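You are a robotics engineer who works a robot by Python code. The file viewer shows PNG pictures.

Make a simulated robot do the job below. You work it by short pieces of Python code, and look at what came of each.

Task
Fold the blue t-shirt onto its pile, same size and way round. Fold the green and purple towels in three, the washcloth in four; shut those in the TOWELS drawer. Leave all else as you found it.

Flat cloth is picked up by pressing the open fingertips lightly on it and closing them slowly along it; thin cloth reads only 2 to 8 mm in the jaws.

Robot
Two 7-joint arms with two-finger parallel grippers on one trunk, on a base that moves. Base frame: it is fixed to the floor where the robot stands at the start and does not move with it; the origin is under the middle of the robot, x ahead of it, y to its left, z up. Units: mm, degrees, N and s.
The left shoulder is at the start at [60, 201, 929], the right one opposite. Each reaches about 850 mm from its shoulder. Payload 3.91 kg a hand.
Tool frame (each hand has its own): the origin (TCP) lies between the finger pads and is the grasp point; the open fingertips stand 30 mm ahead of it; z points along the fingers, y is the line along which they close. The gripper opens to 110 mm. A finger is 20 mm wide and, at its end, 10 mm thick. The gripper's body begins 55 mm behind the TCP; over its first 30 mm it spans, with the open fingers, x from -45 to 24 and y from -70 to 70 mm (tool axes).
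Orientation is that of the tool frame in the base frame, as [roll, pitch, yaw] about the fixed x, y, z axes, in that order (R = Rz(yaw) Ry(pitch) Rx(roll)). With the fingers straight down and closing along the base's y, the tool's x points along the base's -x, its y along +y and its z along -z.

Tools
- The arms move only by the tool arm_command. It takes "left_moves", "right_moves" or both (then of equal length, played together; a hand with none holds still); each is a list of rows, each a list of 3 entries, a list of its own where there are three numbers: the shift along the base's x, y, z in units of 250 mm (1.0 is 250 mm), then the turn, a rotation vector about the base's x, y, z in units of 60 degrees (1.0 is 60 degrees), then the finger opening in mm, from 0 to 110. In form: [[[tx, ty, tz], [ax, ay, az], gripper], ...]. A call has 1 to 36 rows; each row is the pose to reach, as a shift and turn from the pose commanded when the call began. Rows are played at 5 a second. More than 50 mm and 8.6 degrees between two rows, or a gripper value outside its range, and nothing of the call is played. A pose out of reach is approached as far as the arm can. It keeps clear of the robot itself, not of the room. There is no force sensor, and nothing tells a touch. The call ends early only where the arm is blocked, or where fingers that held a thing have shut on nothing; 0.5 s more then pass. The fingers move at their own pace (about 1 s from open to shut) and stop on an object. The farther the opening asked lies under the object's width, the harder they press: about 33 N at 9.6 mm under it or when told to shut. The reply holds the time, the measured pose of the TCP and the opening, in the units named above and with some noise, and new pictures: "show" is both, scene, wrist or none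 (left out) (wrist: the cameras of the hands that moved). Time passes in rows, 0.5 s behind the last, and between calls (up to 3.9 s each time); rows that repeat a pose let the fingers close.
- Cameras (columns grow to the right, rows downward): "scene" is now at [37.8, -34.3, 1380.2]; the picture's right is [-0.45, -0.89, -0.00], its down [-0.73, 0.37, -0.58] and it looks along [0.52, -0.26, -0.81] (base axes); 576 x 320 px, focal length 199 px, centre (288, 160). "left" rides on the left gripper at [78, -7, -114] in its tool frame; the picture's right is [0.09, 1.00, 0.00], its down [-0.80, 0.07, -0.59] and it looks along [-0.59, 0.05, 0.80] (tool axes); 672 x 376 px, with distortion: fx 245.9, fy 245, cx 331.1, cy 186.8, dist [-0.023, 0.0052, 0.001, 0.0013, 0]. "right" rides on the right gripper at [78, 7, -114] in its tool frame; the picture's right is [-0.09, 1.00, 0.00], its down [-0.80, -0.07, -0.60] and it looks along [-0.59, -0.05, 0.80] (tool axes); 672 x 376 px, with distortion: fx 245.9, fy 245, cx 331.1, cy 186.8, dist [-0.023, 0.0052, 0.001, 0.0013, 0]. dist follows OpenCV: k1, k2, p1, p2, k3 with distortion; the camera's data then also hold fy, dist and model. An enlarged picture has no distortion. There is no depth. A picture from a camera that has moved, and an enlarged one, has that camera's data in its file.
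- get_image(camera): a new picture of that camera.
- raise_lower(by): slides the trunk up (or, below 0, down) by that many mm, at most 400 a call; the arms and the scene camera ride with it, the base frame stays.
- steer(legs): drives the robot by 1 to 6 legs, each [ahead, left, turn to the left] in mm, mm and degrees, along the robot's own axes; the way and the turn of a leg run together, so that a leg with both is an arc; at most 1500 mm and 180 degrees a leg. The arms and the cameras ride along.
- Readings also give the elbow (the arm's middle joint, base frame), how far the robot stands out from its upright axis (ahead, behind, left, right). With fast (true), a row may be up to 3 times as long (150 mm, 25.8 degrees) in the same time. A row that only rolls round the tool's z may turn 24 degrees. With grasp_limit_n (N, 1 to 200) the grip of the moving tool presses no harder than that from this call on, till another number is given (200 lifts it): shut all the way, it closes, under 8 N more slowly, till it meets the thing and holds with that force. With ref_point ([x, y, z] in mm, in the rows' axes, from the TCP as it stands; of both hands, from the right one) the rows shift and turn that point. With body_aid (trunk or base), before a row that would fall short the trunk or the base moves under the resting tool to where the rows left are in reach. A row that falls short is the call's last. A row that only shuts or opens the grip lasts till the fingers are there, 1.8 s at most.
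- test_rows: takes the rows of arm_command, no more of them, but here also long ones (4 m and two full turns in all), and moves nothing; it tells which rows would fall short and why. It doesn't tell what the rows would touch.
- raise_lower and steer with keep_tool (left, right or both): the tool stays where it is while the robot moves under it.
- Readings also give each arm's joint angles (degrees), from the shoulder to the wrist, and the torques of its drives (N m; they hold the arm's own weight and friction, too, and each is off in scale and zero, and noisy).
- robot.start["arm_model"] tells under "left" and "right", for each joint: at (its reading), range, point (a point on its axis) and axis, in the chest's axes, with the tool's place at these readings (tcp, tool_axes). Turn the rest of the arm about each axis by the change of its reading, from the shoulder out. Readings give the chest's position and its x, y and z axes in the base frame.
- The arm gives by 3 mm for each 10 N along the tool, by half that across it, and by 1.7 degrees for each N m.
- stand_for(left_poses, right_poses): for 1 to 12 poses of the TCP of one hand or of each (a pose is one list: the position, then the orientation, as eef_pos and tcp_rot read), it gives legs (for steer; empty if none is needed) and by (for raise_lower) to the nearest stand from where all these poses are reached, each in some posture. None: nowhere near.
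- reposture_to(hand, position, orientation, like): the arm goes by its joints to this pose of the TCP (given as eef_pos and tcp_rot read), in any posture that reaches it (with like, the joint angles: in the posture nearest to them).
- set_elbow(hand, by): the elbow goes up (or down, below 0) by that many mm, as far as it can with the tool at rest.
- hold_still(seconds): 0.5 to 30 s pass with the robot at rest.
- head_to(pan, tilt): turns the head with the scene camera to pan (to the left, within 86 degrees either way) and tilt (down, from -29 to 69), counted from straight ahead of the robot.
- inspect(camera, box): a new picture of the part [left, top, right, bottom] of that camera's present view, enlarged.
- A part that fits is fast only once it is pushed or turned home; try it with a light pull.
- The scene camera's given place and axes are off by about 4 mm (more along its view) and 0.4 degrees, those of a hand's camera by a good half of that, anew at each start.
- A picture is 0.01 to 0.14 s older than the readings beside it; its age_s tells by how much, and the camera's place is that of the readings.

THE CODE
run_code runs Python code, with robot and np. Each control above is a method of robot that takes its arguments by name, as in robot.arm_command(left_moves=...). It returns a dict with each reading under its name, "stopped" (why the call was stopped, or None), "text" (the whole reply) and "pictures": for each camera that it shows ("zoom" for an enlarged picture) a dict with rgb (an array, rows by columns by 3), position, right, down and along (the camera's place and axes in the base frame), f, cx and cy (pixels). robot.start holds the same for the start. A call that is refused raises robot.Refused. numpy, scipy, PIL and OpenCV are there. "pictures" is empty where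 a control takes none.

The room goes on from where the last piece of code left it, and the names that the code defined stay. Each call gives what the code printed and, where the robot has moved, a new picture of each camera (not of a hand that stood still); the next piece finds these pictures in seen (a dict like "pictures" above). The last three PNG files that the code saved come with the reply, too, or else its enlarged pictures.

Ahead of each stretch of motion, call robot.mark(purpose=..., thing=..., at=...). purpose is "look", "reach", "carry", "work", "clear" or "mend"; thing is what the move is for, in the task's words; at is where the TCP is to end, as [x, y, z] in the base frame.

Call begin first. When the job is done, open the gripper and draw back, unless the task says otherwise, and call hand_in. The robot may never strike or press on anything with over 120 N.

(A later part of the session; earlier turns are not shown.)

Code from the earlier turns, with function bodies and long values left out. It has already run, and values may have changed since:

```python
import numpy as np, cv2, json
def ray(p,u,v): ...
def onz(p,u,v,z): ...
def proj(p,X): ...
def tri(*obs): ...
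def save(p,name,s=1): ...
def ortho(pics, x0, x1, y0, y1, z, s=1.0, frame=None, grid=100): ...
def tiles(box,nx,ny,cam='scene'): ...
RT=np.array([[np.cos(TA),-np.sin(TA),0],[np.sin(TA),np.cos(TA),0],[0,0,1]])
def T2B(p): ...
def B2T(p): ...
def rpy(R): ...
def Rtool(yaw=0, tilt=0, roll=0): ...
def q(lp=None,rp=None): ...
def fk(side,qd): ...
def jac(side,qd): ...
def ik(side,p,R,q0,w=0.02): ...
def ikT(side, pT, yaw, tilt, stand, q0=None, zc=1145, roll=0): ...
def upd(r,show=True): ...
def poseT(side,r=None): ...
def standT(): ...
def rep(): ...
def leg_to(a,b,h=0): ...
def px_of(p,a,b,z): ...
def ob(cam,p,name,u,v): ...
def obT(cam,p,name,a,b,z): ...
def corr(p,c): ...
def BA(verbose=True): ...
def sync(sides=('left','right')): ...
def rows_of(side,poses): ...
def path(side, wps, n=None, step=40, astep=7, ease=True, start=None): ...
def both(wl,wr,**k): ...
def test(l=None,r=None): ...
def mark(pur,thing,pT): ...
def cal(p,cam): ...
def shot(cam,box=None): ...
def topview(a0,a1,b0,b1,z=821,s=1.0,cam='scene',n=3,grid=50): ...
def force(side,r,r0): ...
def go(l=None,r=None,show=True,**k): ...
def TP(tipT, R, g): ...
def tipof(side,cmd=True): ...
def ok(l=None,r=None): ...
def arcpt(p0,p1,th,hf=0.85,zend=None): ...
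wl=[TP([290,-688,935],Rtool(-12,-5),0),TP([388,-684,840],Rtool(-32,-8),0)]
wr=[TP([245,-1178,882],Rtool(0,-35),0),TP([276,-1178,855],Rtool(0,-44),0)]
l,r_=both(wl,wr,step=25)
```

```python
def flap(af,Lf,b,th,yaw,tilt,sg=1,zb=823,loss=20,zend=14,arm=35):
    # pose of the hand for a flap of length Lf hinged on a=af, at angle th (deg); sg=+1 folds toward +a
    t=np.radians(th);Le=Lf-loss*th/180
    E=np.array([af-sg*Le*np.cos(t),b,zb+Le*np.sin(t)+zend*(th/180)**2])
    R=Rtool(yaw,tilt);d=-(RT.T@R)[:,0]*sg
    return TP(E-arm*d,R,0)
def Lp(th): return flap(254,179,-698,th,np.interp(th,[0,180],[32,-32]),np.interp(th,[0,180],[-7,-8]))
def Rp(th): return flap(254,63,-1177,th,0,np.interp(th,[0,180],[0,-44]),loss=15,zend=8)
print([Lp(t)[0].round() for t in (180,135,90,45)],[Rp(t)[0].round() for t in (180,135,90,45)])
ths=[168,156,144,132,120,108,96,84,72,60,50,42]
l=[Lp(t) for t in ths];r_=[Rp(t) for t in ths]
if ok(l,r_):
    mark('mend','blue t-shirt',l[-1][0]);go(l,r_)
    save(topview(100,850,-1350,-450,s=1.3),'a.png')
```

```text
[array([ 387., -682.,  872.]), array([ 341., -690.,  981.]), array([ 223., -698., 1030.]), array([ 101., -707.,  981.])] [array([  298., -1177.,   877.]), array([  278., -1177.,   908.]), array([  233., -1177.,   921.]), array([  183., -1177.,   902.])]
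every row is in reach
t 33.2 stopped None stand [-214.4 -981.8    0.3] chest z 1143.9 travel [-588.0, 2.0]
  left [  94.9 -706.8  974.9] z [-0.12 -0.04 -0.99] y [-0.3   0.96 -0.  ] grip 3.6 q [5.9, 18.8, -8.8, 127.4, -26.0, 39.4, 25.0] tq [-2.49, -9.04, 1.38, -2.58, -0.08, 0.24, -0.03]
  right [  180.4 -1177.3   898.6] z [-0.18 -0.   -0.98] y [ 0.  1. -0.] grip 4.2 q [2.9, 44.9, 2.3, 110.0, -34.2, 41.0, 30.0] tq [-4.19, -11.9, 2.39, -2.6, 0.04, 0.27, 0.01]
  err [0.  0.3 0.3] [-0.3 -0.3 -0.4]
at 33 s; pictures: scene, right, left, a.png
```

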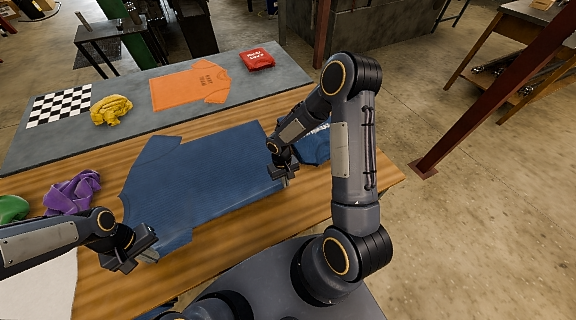

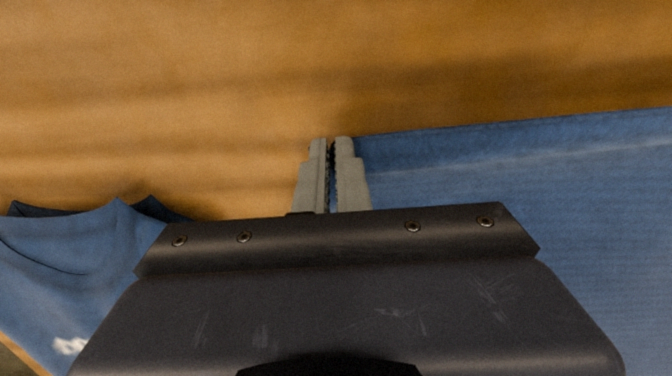

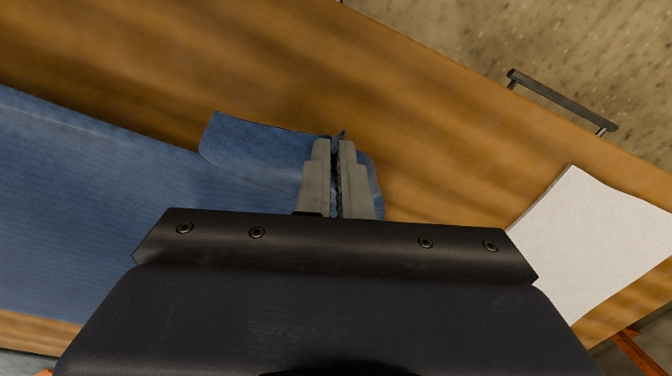

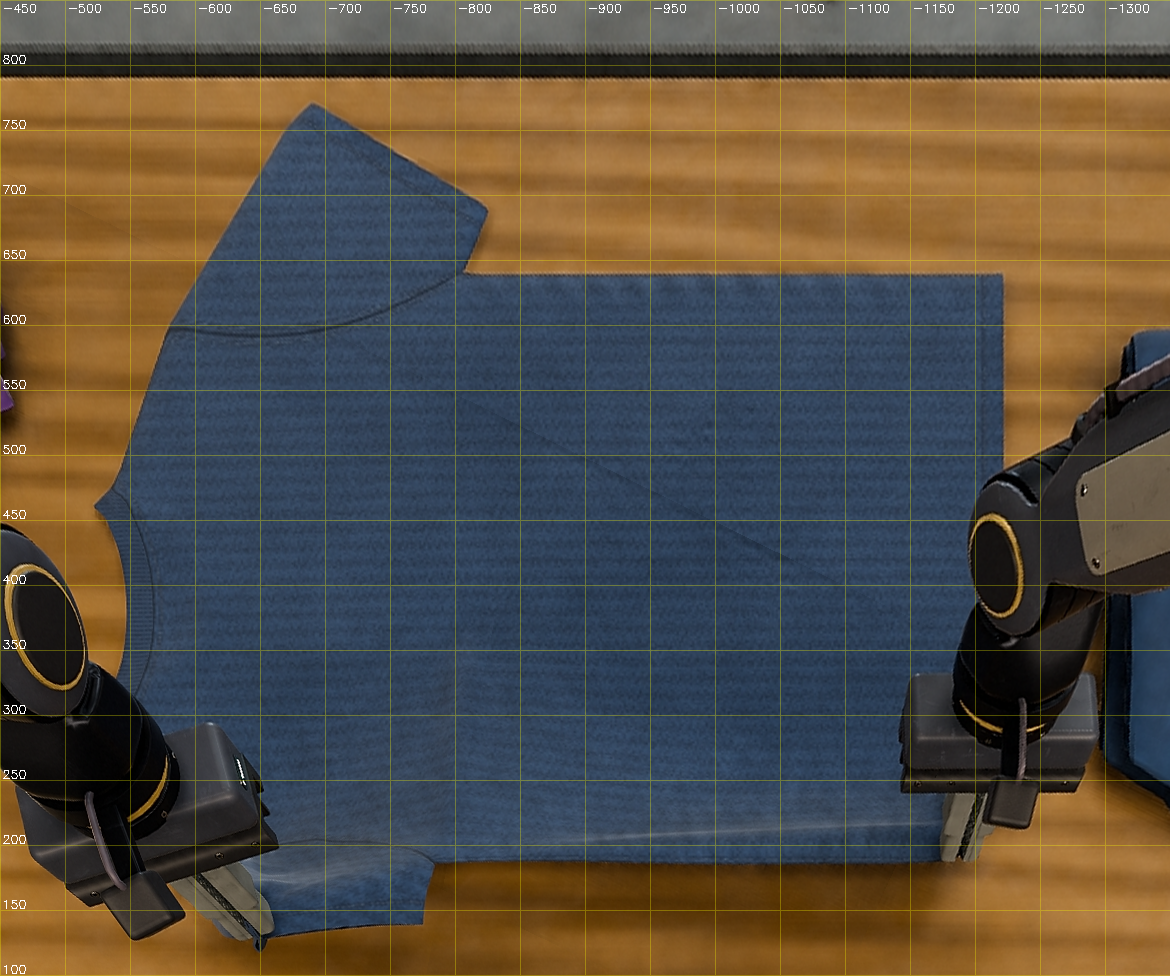

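```python
def Lp(th): return flap(246,np.interp(th,[42,70,120,180],[172,166,168,182]),np.interp(th,[42,90,180],[-696,-688,-695]),th,np.interp(th,[0,180],[32,-32]),np.interp(th,[0,180],[-7,-10]))
def Rp(th): return flap(251,61,-1177,th,0,np.interp(th,[0,180],[0,-44]),loss=15,zend=8)
ths=[50,60,72,84,96,108,120,132,144,156,168,176,180]
l=[Lp(t) for t in ths];r_=[Rp(t) for t in ths]
if ok(l,r_):
    mark('work','blue t-shirt',l[-1][0]);go(l,r_)
    save(topview(100,850,-1350,-450,s=1.3),'a.png')
```

```text
every row is in reach
t 36.6 stopped None stand [-214.4 -981.8    0.3] chest z 1143.5 travel [-588.0, 2.0]
  left [ 382.7 -679.1  872.3] z [-0.15  0.09 -0.98] y [ 0.53  0.85 -0.01] grip 3.6 q [11.1, 67.3, 2.1, 54.5, -31.0, 66.3, -25.9] tq [-6.27, -20.88, 1.13, -4.66, -0.46, 0.1, -0.02]
  right [  292.6 -1177.4   876.2] z [-0.69 -0.   -0.72] y [ 0.  1. -0.] grip 4.3 q [5.2, 79.0, 5.0, 45.9, -21.1, 100.3, 10.9] tq [-6.08, -18.26, 1.8, -3.89, -0.09, 0.82, 0.03]
  err [-0.5  0.4 -0.3] [-0.1 -0.4 -0.7]
at 37 s; pictures: scene, right, left, a.png
```

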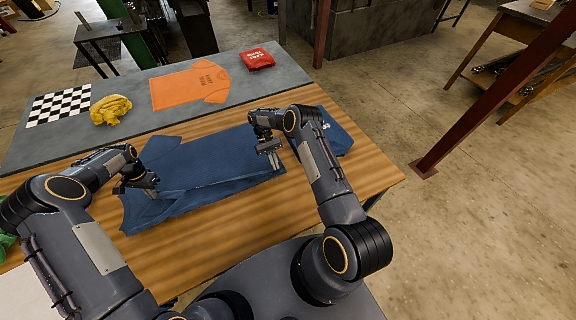

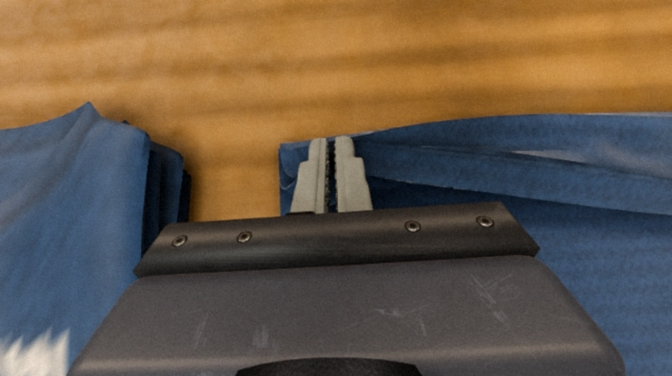

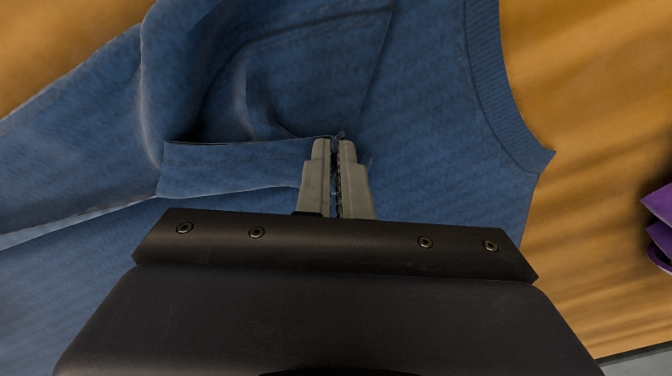

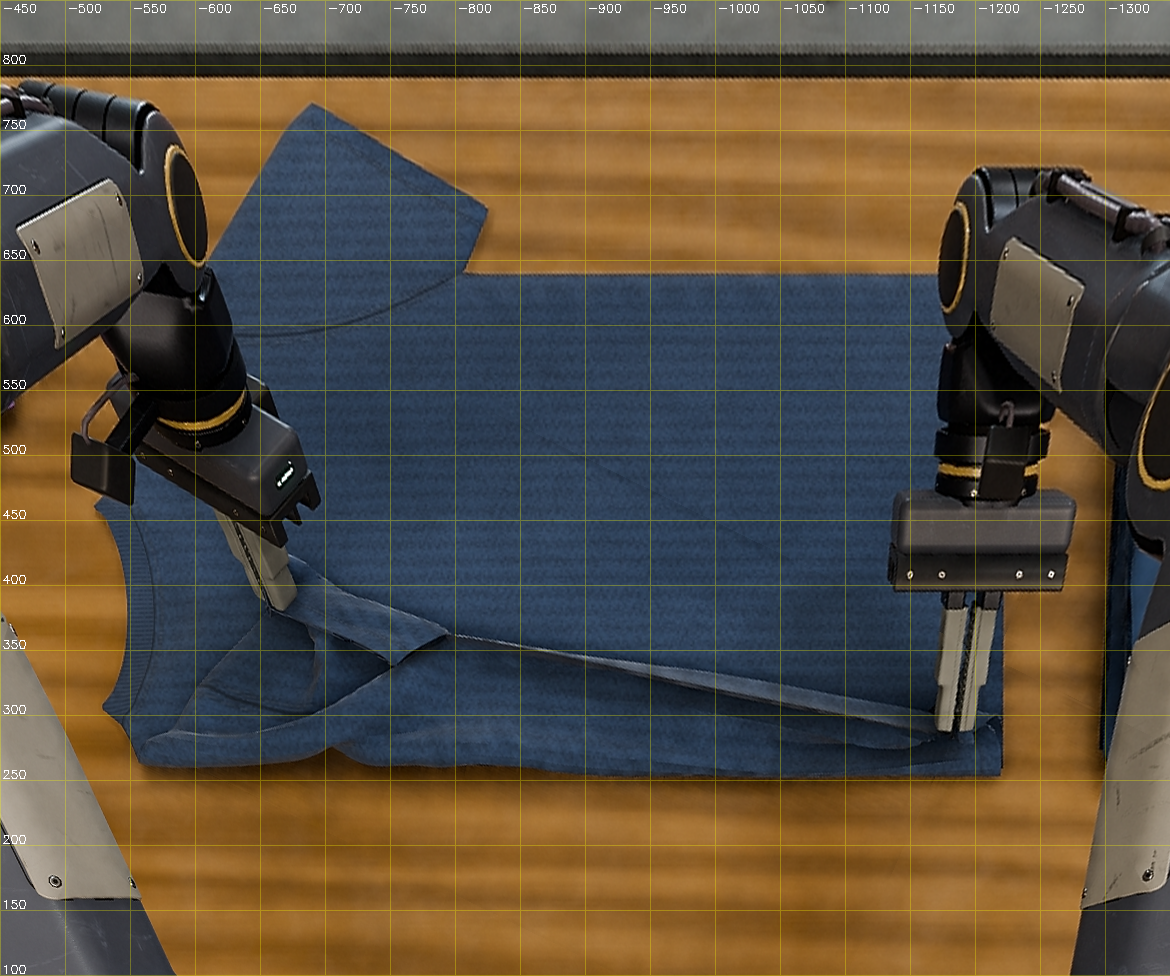

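```python
l=path('left',[TP([406,-698,842],Rtool(-32,-8),0)],step=12)
if ok(l):
    mark('work','blue t-shirt',l[-1][0]);go(l)
    save(topview(100,850,-1350,-450,s=1.3),'a.png')
```

```text
every row is in reach
t 37.9 stopped None stand [-214.4 -981.8    0.3] chest z 1143.5 travel [-588.0, 2.0]
  left [ 409.4 -699.5  871.8] z [-0.12  0.08 -0.99] y [0.53 0.85 0.  ] grip 3.6 q [9.4, 71.2, 2.9, 47.5, -30.2, 68.1, -26.1] tq [-6.99, -20.55, 2.09, -4.16, -0.32, 0.12, -0.17]
  right [  292.6 -1177.5   876.4] z [-0.69 -0.   -0.72] y [ 0.  1. -0.] grip 4.2 q [5.2, 78.9, 5.0, 46.0, -21.1, 100.2, 10.9] tq [-6.18, -17.59, 2.01, -4.29, 0.04, 0.85, 0.01]
  err [-0.1  0.7  0.1] [-0.1 -0.5 -0.5]
at 38 s; pictures: scene, left, a.png
```

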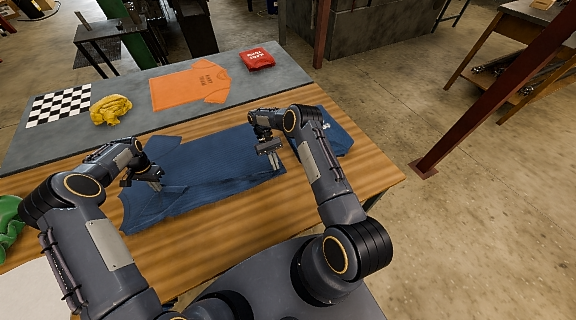

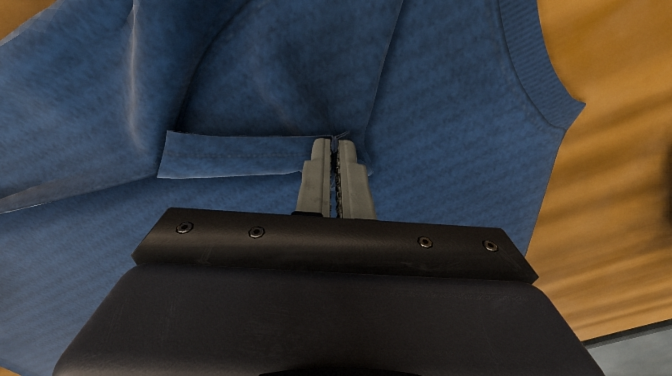

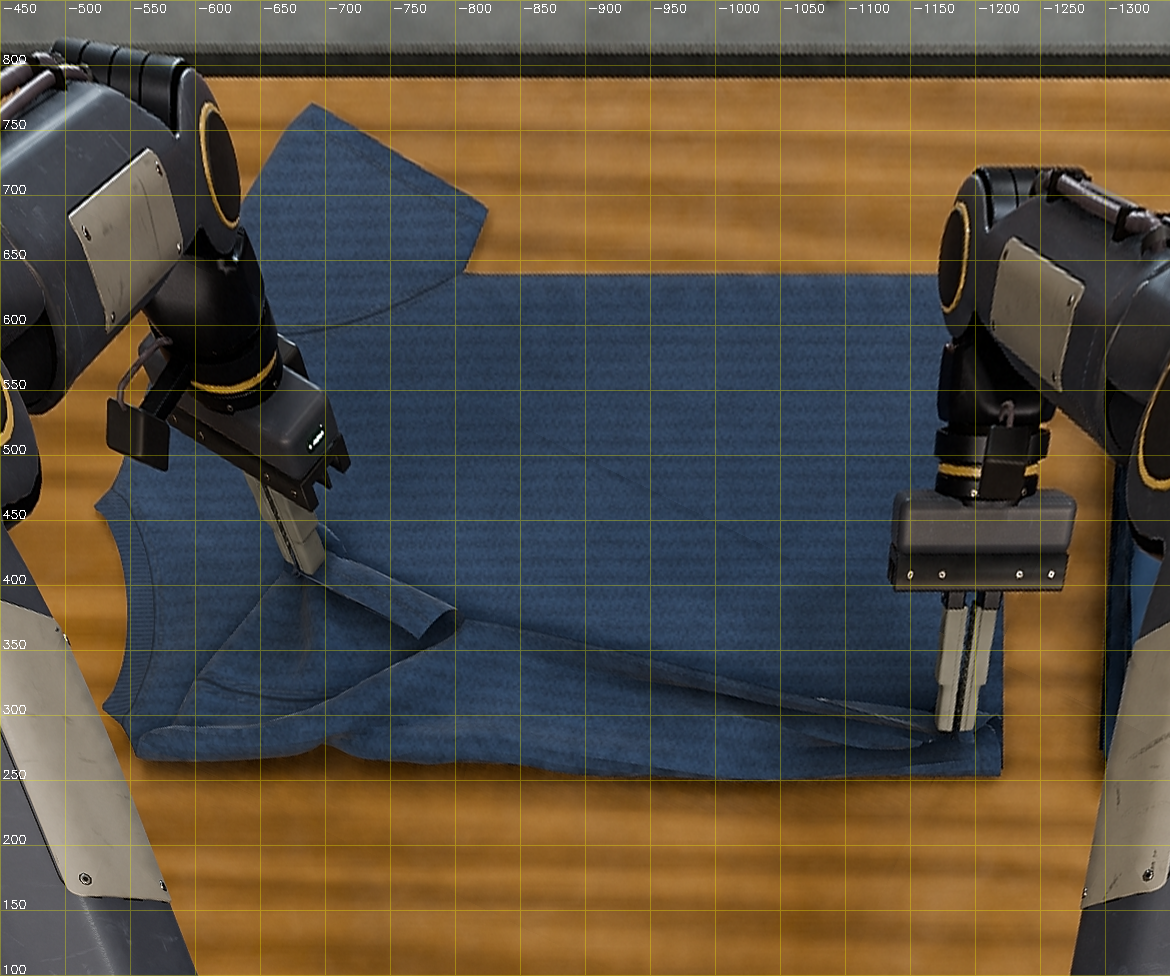

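```python
save(shot('scene',[112,175,212,240]),'a.png',2)
save(shot('left',[0,0,450,220]),'b.png',2)
```

```text
at 38 s; pictures: a.png, b.png
```

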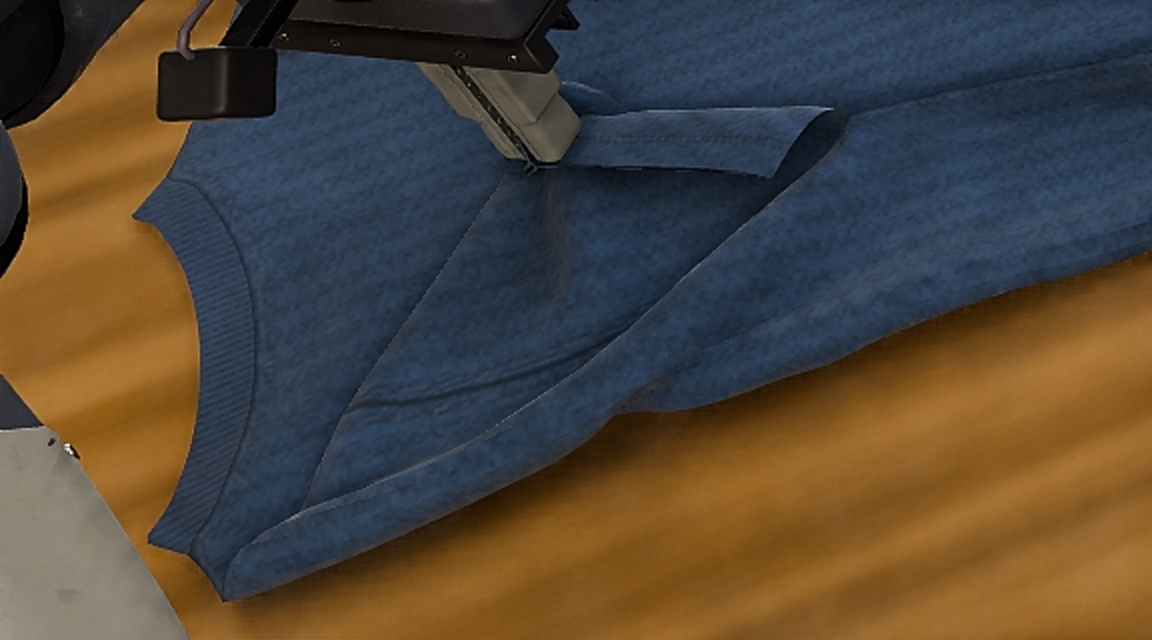

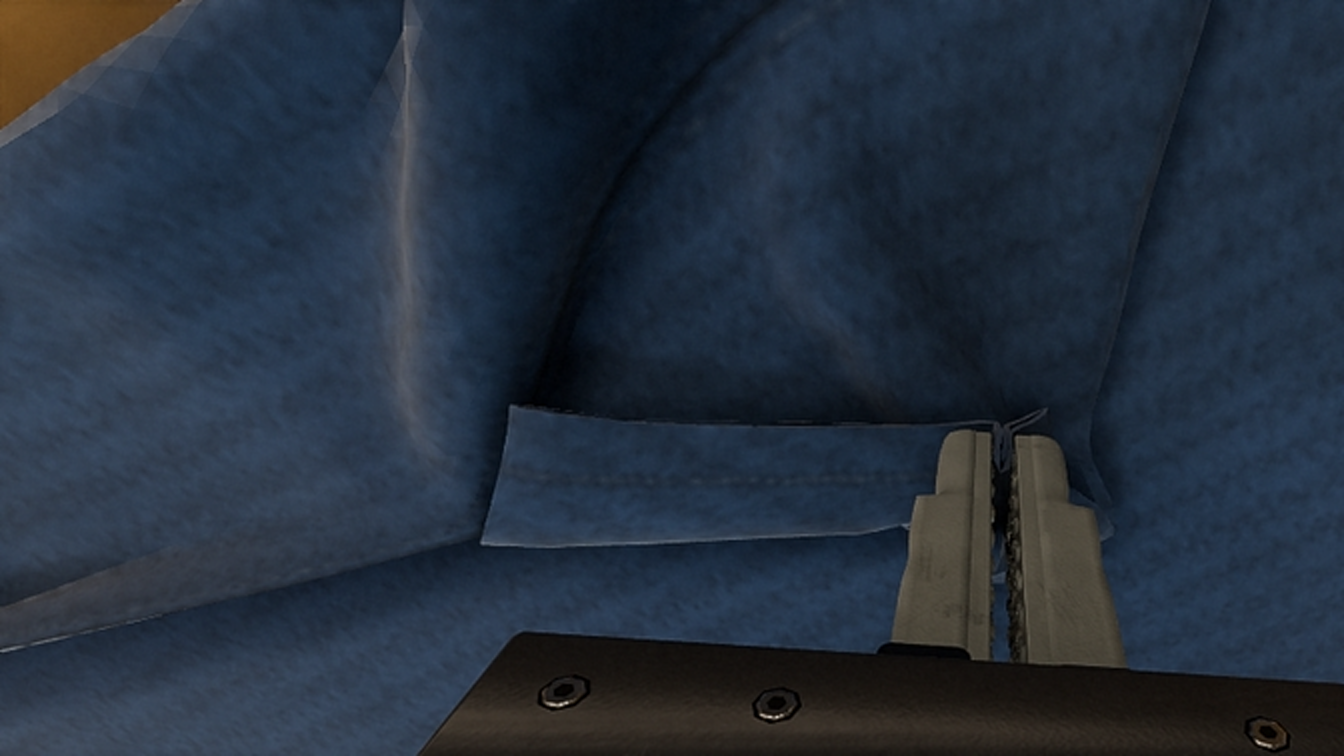

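```python
l=path('left',[TP([433,-700,842],Rtool(-32,-4),0)],step=12)
if ok(l):
    mark('work','blue t-shirt',l[-1][0]);go(l)
    save(topview(100,850,-1350,-450,s=1.3),'a.png')
```

```text
every row is in reach
t 39.2 stopped None stand [-214.4 -981.8    0.3] chest z 1143.5 travel [-588.0, 2.0]
  left [ 434.3 -700.4  871.5] z [-0.06  0.04 -1.  ] y [ 0.53  0.85 -0.  ] grip 3.6 q [10.1, 73.8, 4.4, 41.1, -29.1, 68.1, -28.8] tq [-6.64, -21.45, 1.89, -4.91, -0.32, -0.19, -0.14]
  right [  292.7 -1177.5   876.3] z [-0.69 -0.   -0.72] y [ 0.  1. -0.] grip 4.2 q [5.2, 78.9, 5.0, 46.0, -21.1, 100.2, 10.9] tq [-6.14, -18.03, 2.05, -4.05, 0.0, 0.87, 0.0]
  err [-0.5  0.7 -0.4] [ 0.  -0.5 -0.6]
at 39 s; pictures: scene, left, a.png
```

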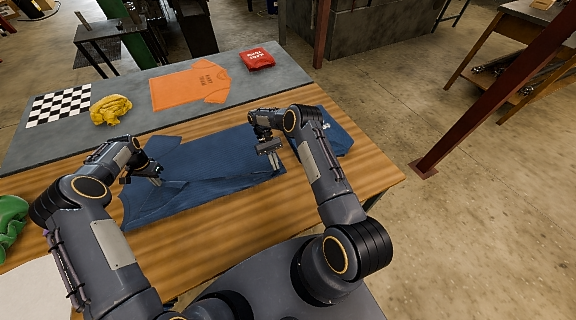

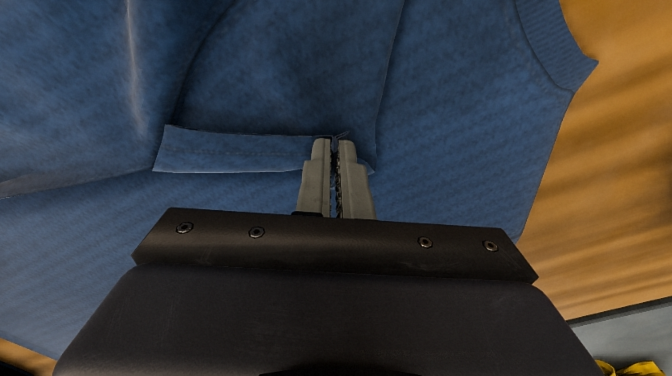

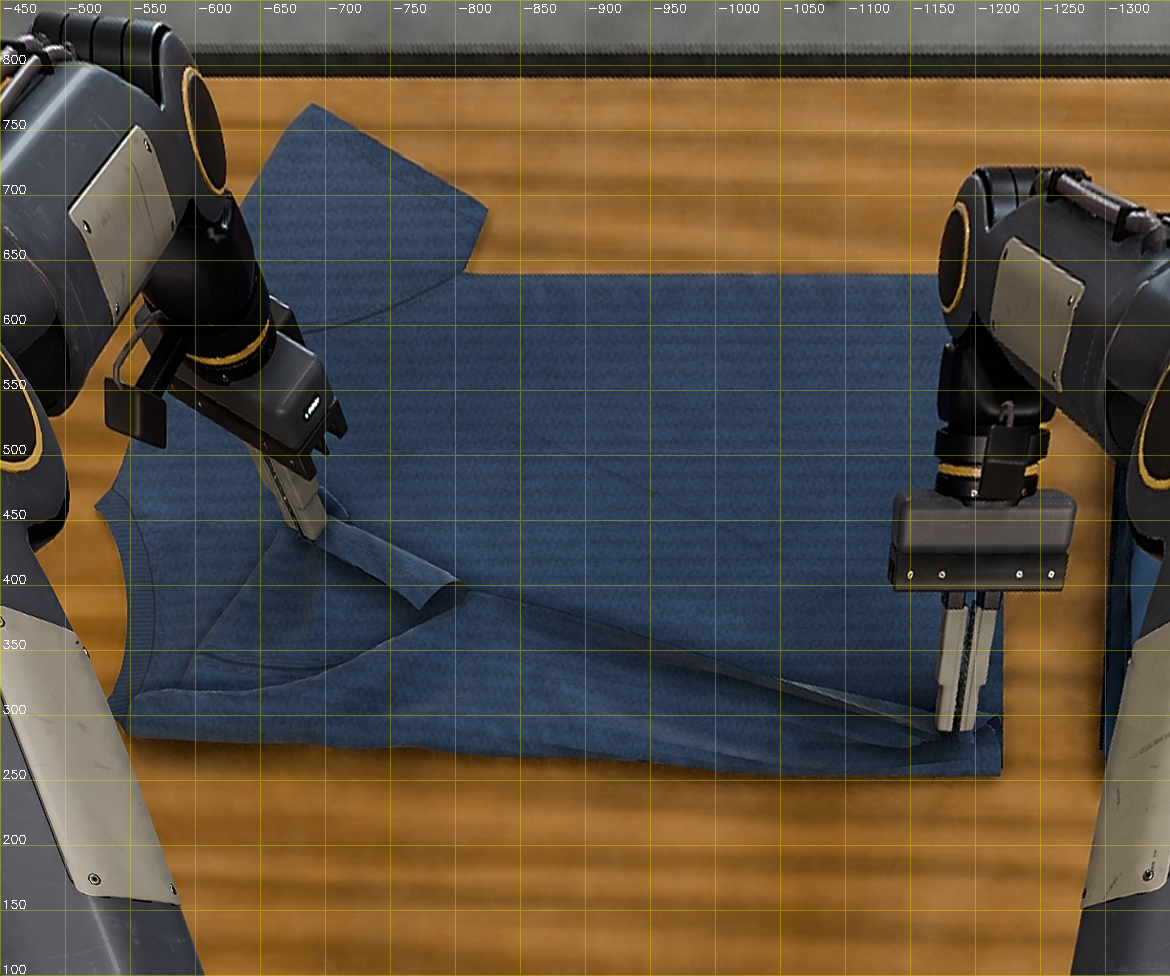

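```python
def Lp(th): return flap(247,np.interp(th,[42,90,180],[176,181,186]),np.interp(th,[42,90,180],[-700,-705,-722]),th,np.interp(th,[0,180],[32,-32]),np.interp(th,[0,180],[-7,-6]))
def Rp(th): return flap(251,62,-1177,th,0,np.interp(th,[0,180],[0,-44]),loss=15,zend=8)
print([ (Lp(t)[0]).round() for t in (48,90,135,180)])
ths=[156,144,132,120,108,96,84,72,60,50,44]
l=[TP([410,-702,880],Rtool(-28,-5),0)]+[Lp(t) for t in ths];r_=[Rp(168)]+[Rp(t) for t in ths]
if ok(l,r_):
    mark('mend','blue t-shirt',l[-1][0]);go(l,r_)
    save(topview(100,850,-1350,-450,s=1.0),'a.png')
    ths=[52,62,74,86,98,110,122,134,144]
    go([Lp(t) for t in ths],[Rp(t) for t in ths])
    save(topview(100,850,-1350,-450,s=1.3),'b.png')
```

```text
[array([ 102., -709.,  985.]), array([ 216., -705., 1031.]), array([ 336., -705.,  984.]), array([ 386., -705.,  870.])]
every row is in reach
t 42.2 stopped None stand [-214.4 -981.8    0.3] chest z 1144.0 travel [-588.0, 2.0]
  left [  93.3 -708.6  976.8] z [-0.11 -0.04 -0.99] y [-0.28  0.96 -0.01] grip 3.6 q [7.2, 18.0, -6.8, 128.2, -27.1, 39.2, 25.5] tq [-2.12, -8.61, 1.86, -2.71, -0.02, 0.16, -0.11]
  right [  179.9 -1177.2   899.7] z [-0.19 -0.   -0.98] y [ 0.  1. -0.] grip 4.2 q [3.0, 44.8, 2.4, 109.9, -34.1, 41.5, 30.0] tq [-4.19, -12.5, 2.71, -2.7, 0.13, 0.34, -0.04]
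  err [-0.5  0.4  0. ] [-0.4 -0.2 -0.3]
t 45.4 stopped None stand [-214.4 -981.8    0.3] chest z 1144.0 travel [-588.0, 2.0]
  left [ 352.5 -704.4  964.3] z [-0.1   0.03 -0.99] y [ 0.33  0.95 -0.  ] grip 3.6 q [7.4, 51.4, 2.2, 70.1, -26.9, 65.0, -11.1] tq [-6.24, -18.66, 2.3, -4.18, -0.2, 0.01, -0.09]
  right [  280.1 -1177.7   901.9] z [-0.58 -0.   -0.82] y [ 0.    1.   -0.01] grip 4.2 q [4.7, 67.5, 5.7, 62.6, -22.3, 87.3, 14.5] tq [-5.99, -17.06, 2.64, -3.85, 0.13, 0.63, 0.01]
  err [-0.7  0.5 -0. ] [ 0.  -0.7 -0.3]
at 46 s; pictures: scene, right, left, a.png, b.png
```

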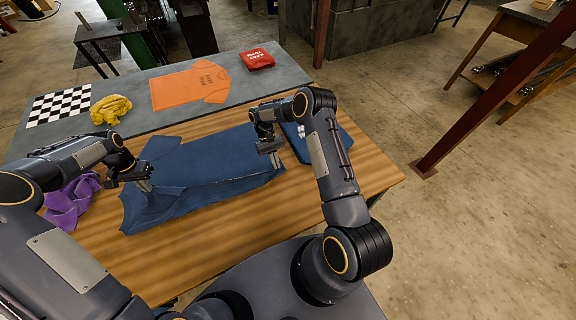

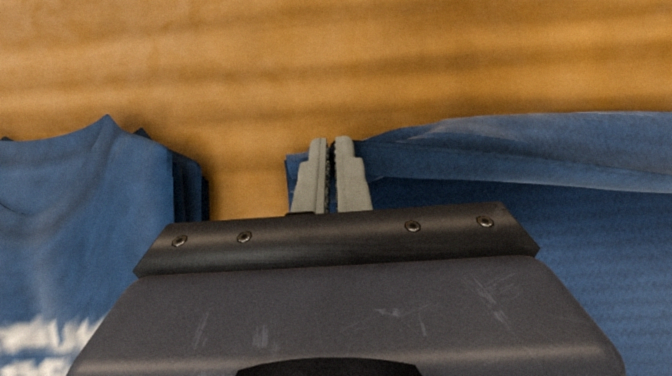

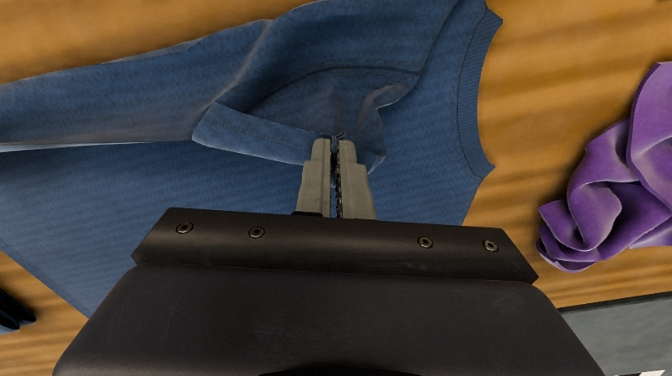

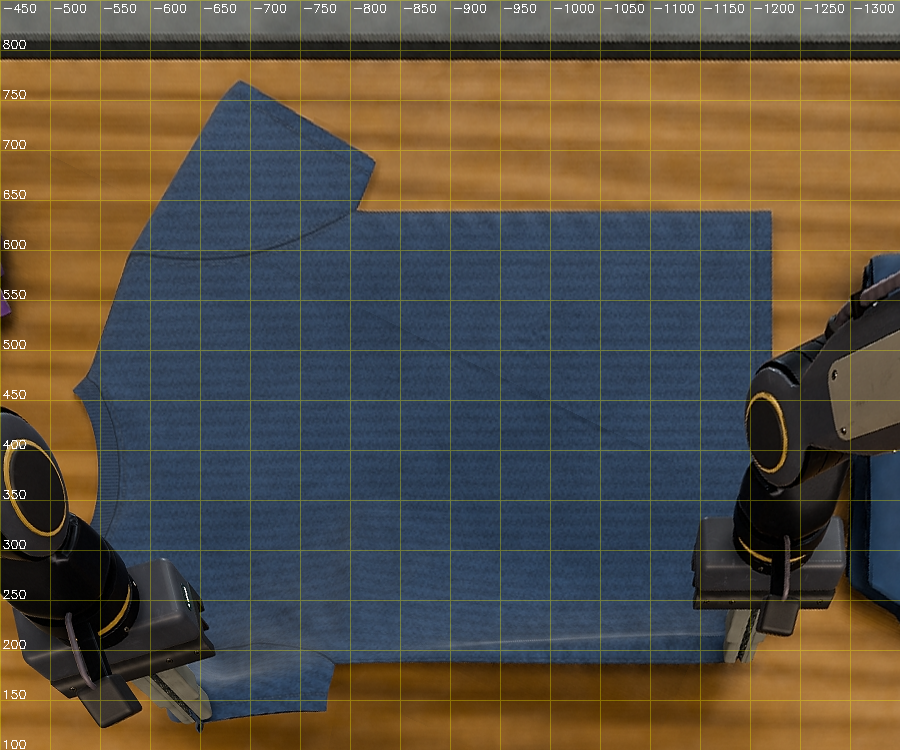

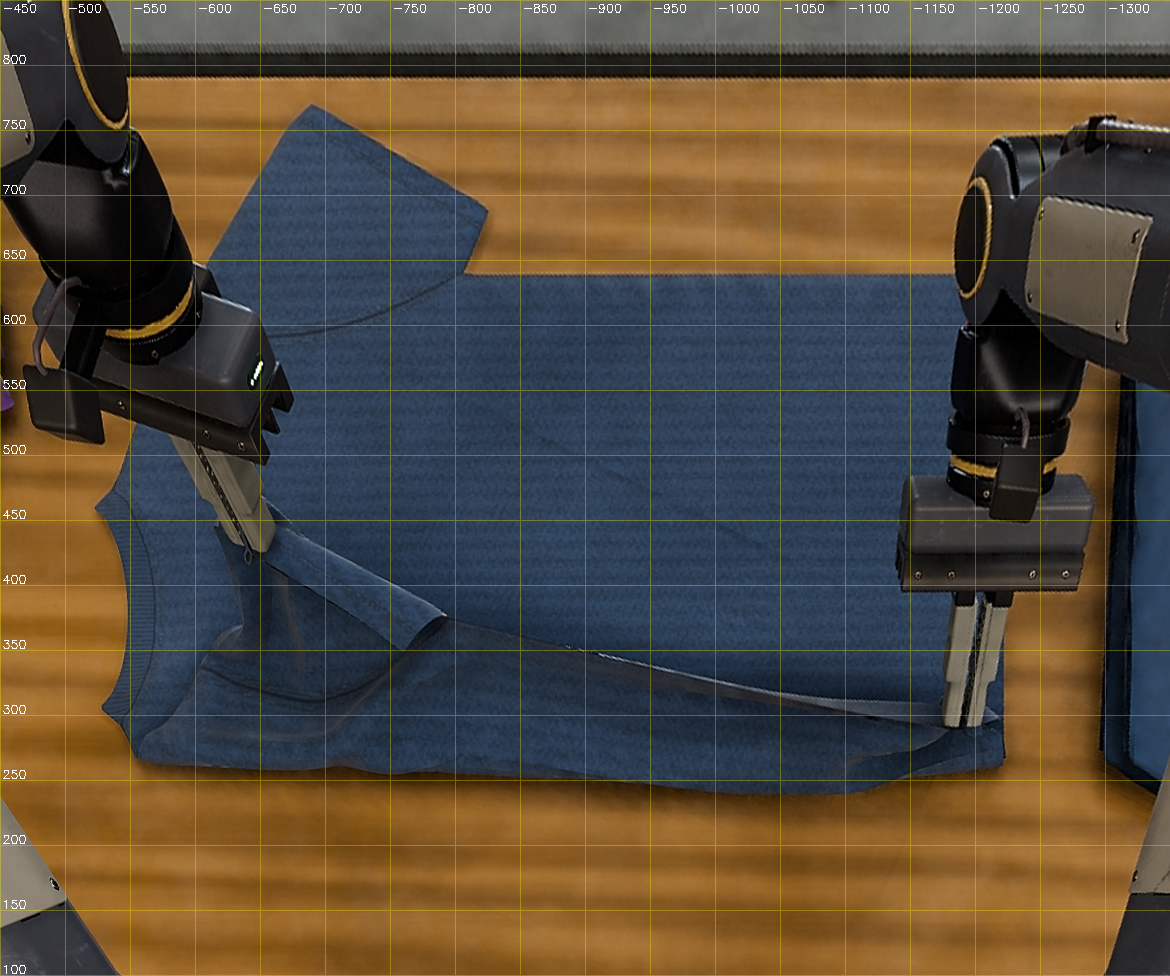

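```python
l=[TP([366,-718,922],Rtool(-22,-6),0),TP([380,-727,900],Rtool(-26,-6),0),TP([390,-729,873],Rtool(-30,-6),0),TP([395,-727,852],Rtool(-32,-6),0),TP([396,-726,840],Rtool(-32,-6),0)]
r_=[Rp(t) for t in (152,162,170,177,180)]
if ok(l,r_):
    mark('work','blue t-shirt',l[-1][0]);go(l,r_)
    save(topview(100,850,-1350,-450,s=1.3),'a.png')
```

```text
every row is in reach
t 48.0 stopped None stand [-214.4 -981.8    0.3] chest z 1144.0 travel [-588.0, 2.0]
  left [ 398.1 -728.1  870.5] z [-0.09  0.06 -0.99] y [ 0.53  0.85 -0.  ] grip 3.6 q [7.6, 68.5, 3.1, 55.3, -30.3, 62.6, -22.0] tq [-6.89, -20.49, 2.35, -3.95, -0.19, 0.02, -0.13]
  right [  294.1 -1177.1   876.9] z [-0.69 -0.   -0.72] y [-0.  1. -0.] grip 4.2 q [5.2, 79.4, 5.0, 44.9, -21.1, 100.9, 10.8] tq [-6.58, -17.94, 2.31, -4.13, 0.19, 0.81, 0.02]
  err [-0.6 -0.4  0.7] [ 0.5 -0.1  0. ]
at 48 s; pictures: scene, right, left, a.png
```

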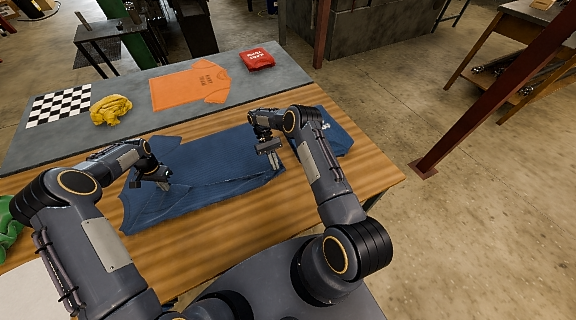

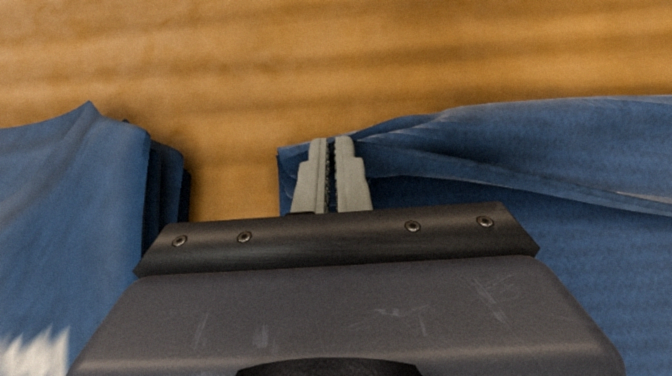

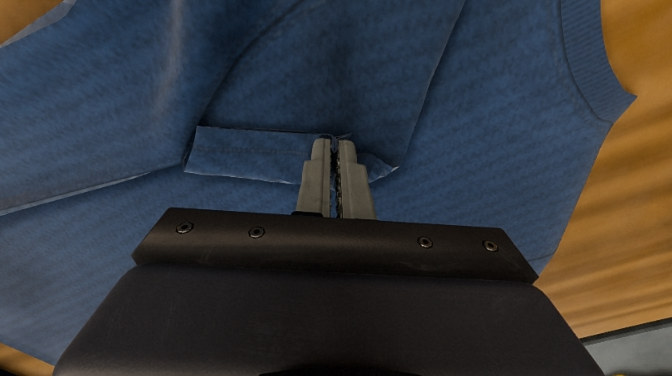

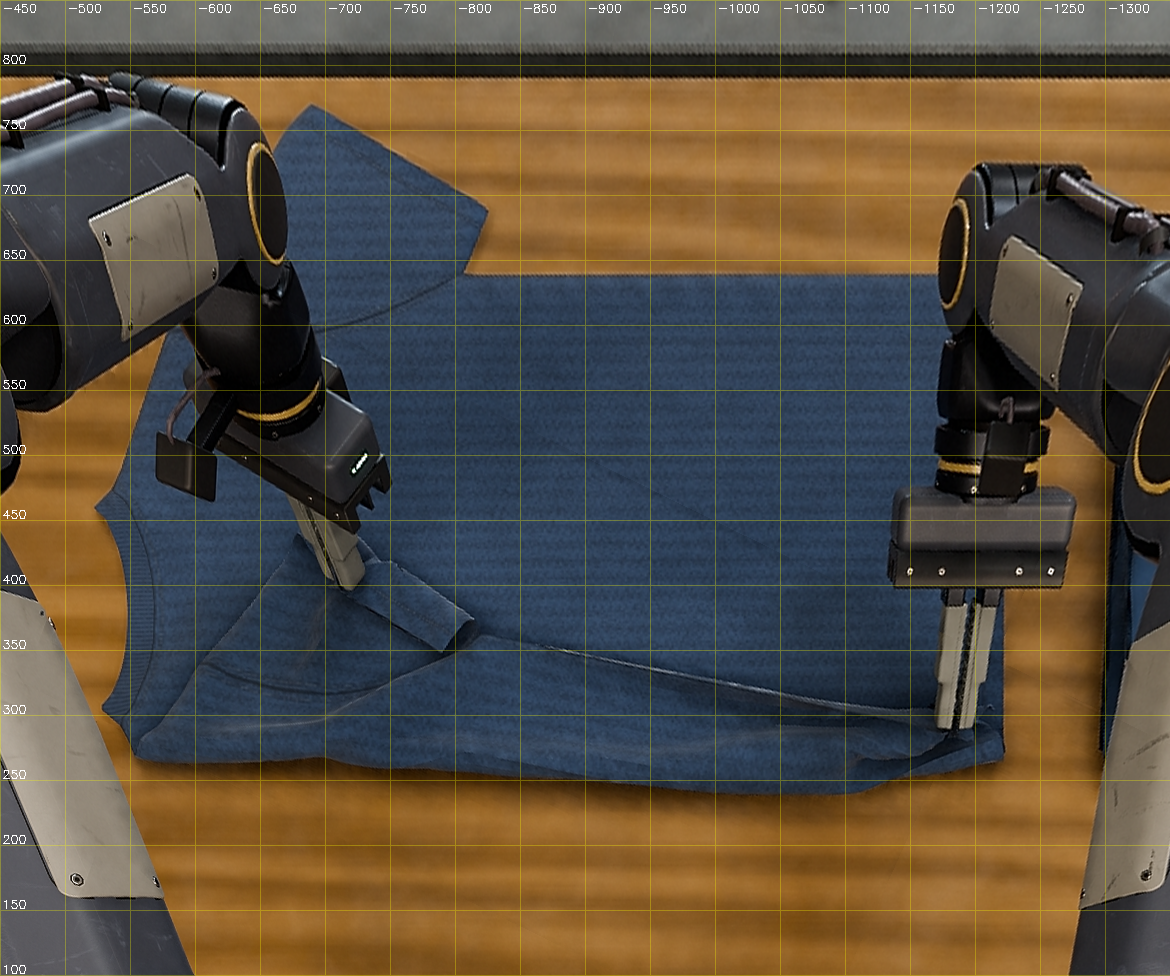

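```python
l=[TP([398,-726,841],Rtool(-32,-6),25),TP([402,-727,843],Rtool(-32,-6),44),TP([415,-733,852],Rtool(-32,-3),44),TP([435,-740,880],Rtool(-32,3),44),TP([450,-740,915],Rtool(-32,10),44)]
r_=[TP([278,-1181,856],Rtool(0,-44),25),TP([285,-1186,857],Rtool(0,-42),44),TP([308,-1188,862],Rtool(0,-35),44),TP([340,-1189,880],Rtool(0,-27),44),TP([370,-1190,910],Rtool(0,-19),44)]
if ok(l,r_):
    mark('clear','blue t-shirt',l[-1][0]);go(l,r_)
    save(topview(100,850,-1350,-450,s=1.3),'a.png')
```

```text
every row is in reach
t 49.6 stopped None stand [-214.4 -981.8    0.3] chest z 1143.8 travel [-588.0, 2.0]
  left [ 445.  -737.1  944.6] z [ 0.14 -0.09 -0.99] y [ 0.53  0.85 -0.  ] grip 43.7 q [10.8, 60.5, 10.9, 56.9, -28.2, 55.7, -25.2] tq [-6.2, -20.68, 3.14, -4.09, -0.01, -0.36, -0.06]
  right [  380.1 -1190.1   937.7] z [-0.33 -0.01 -0.94] y [ 0.    1.   -0.01] grip 44.2 q [2.7, 68.9, 5.2, 45.8, -24.0, 86.2, 9.8] tq [-6.4, -18.57, 2.29, -4.88, 0.09, 0.28, 0.06]
  err [-0.6  0.2  0.1] [ 0.3 -0.1 -0.7]
at 50 s; pictures: scene, right, left, a.png
```

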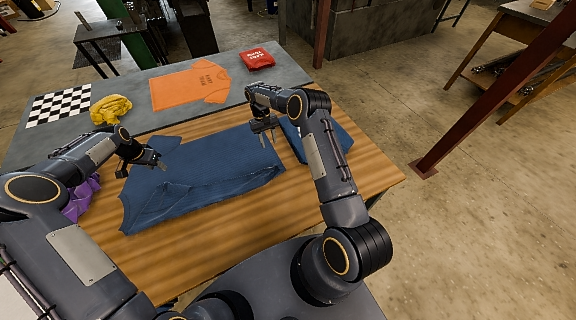

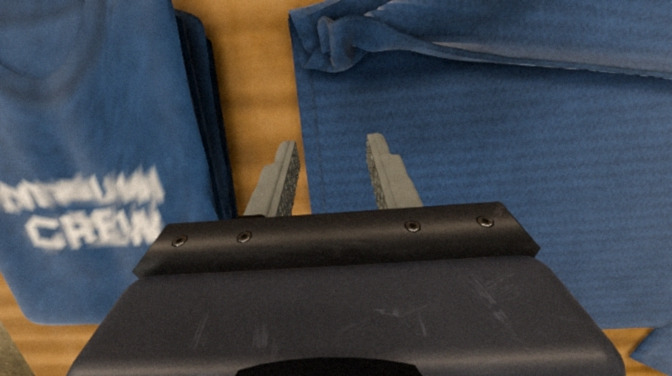

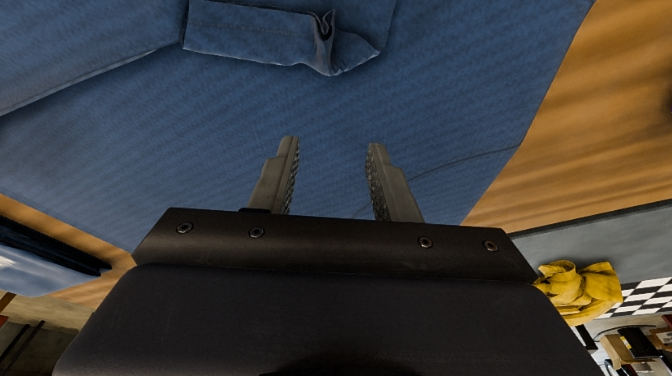

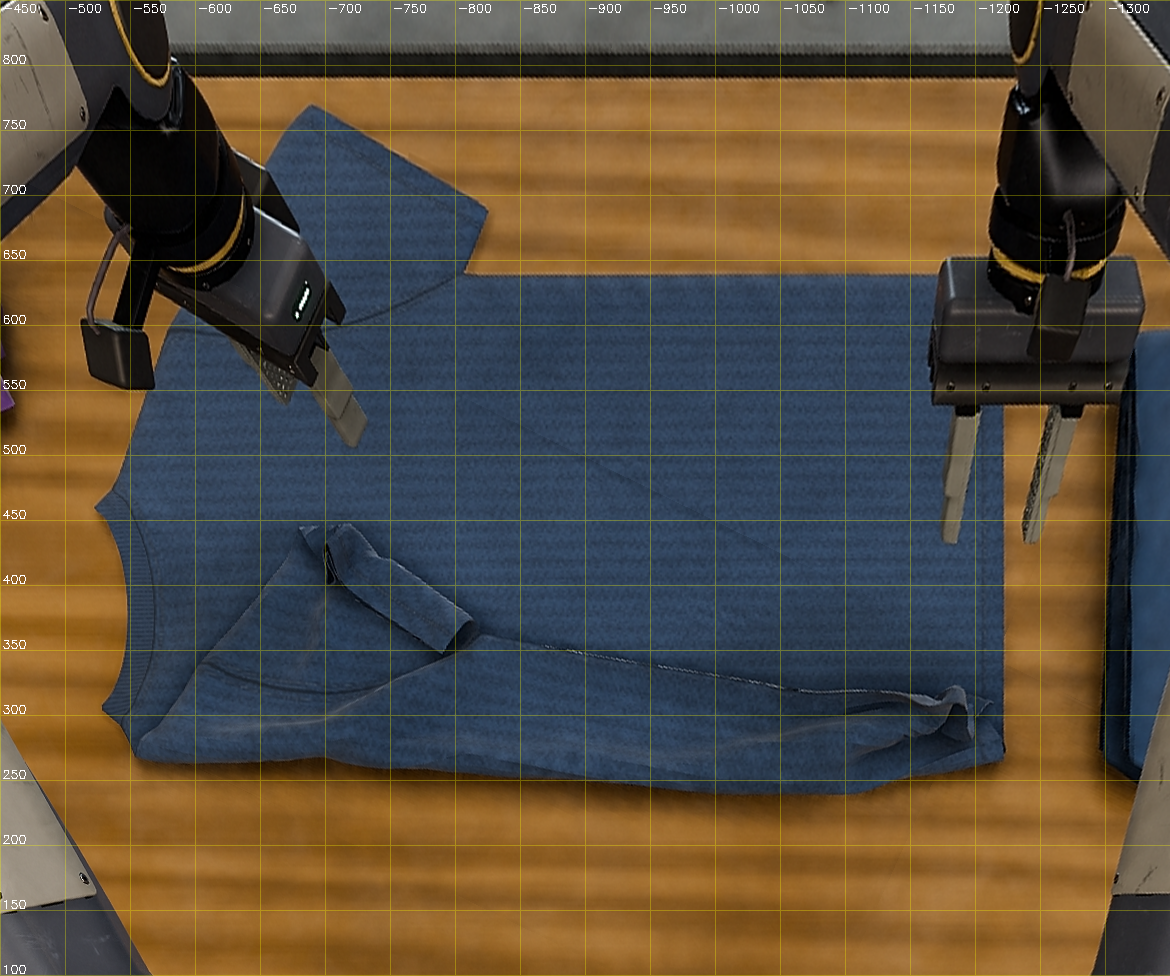

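```python
save(shot('right',[270,0,470,112]),'a.png',2)
save(shot('scene',[240,150,295,190]),'b.png',2)
save(shot('left',[170,0,410,135]),'c.png',2)
```

```text
at 50 s; pictures: a.png, b.png, c.png
```

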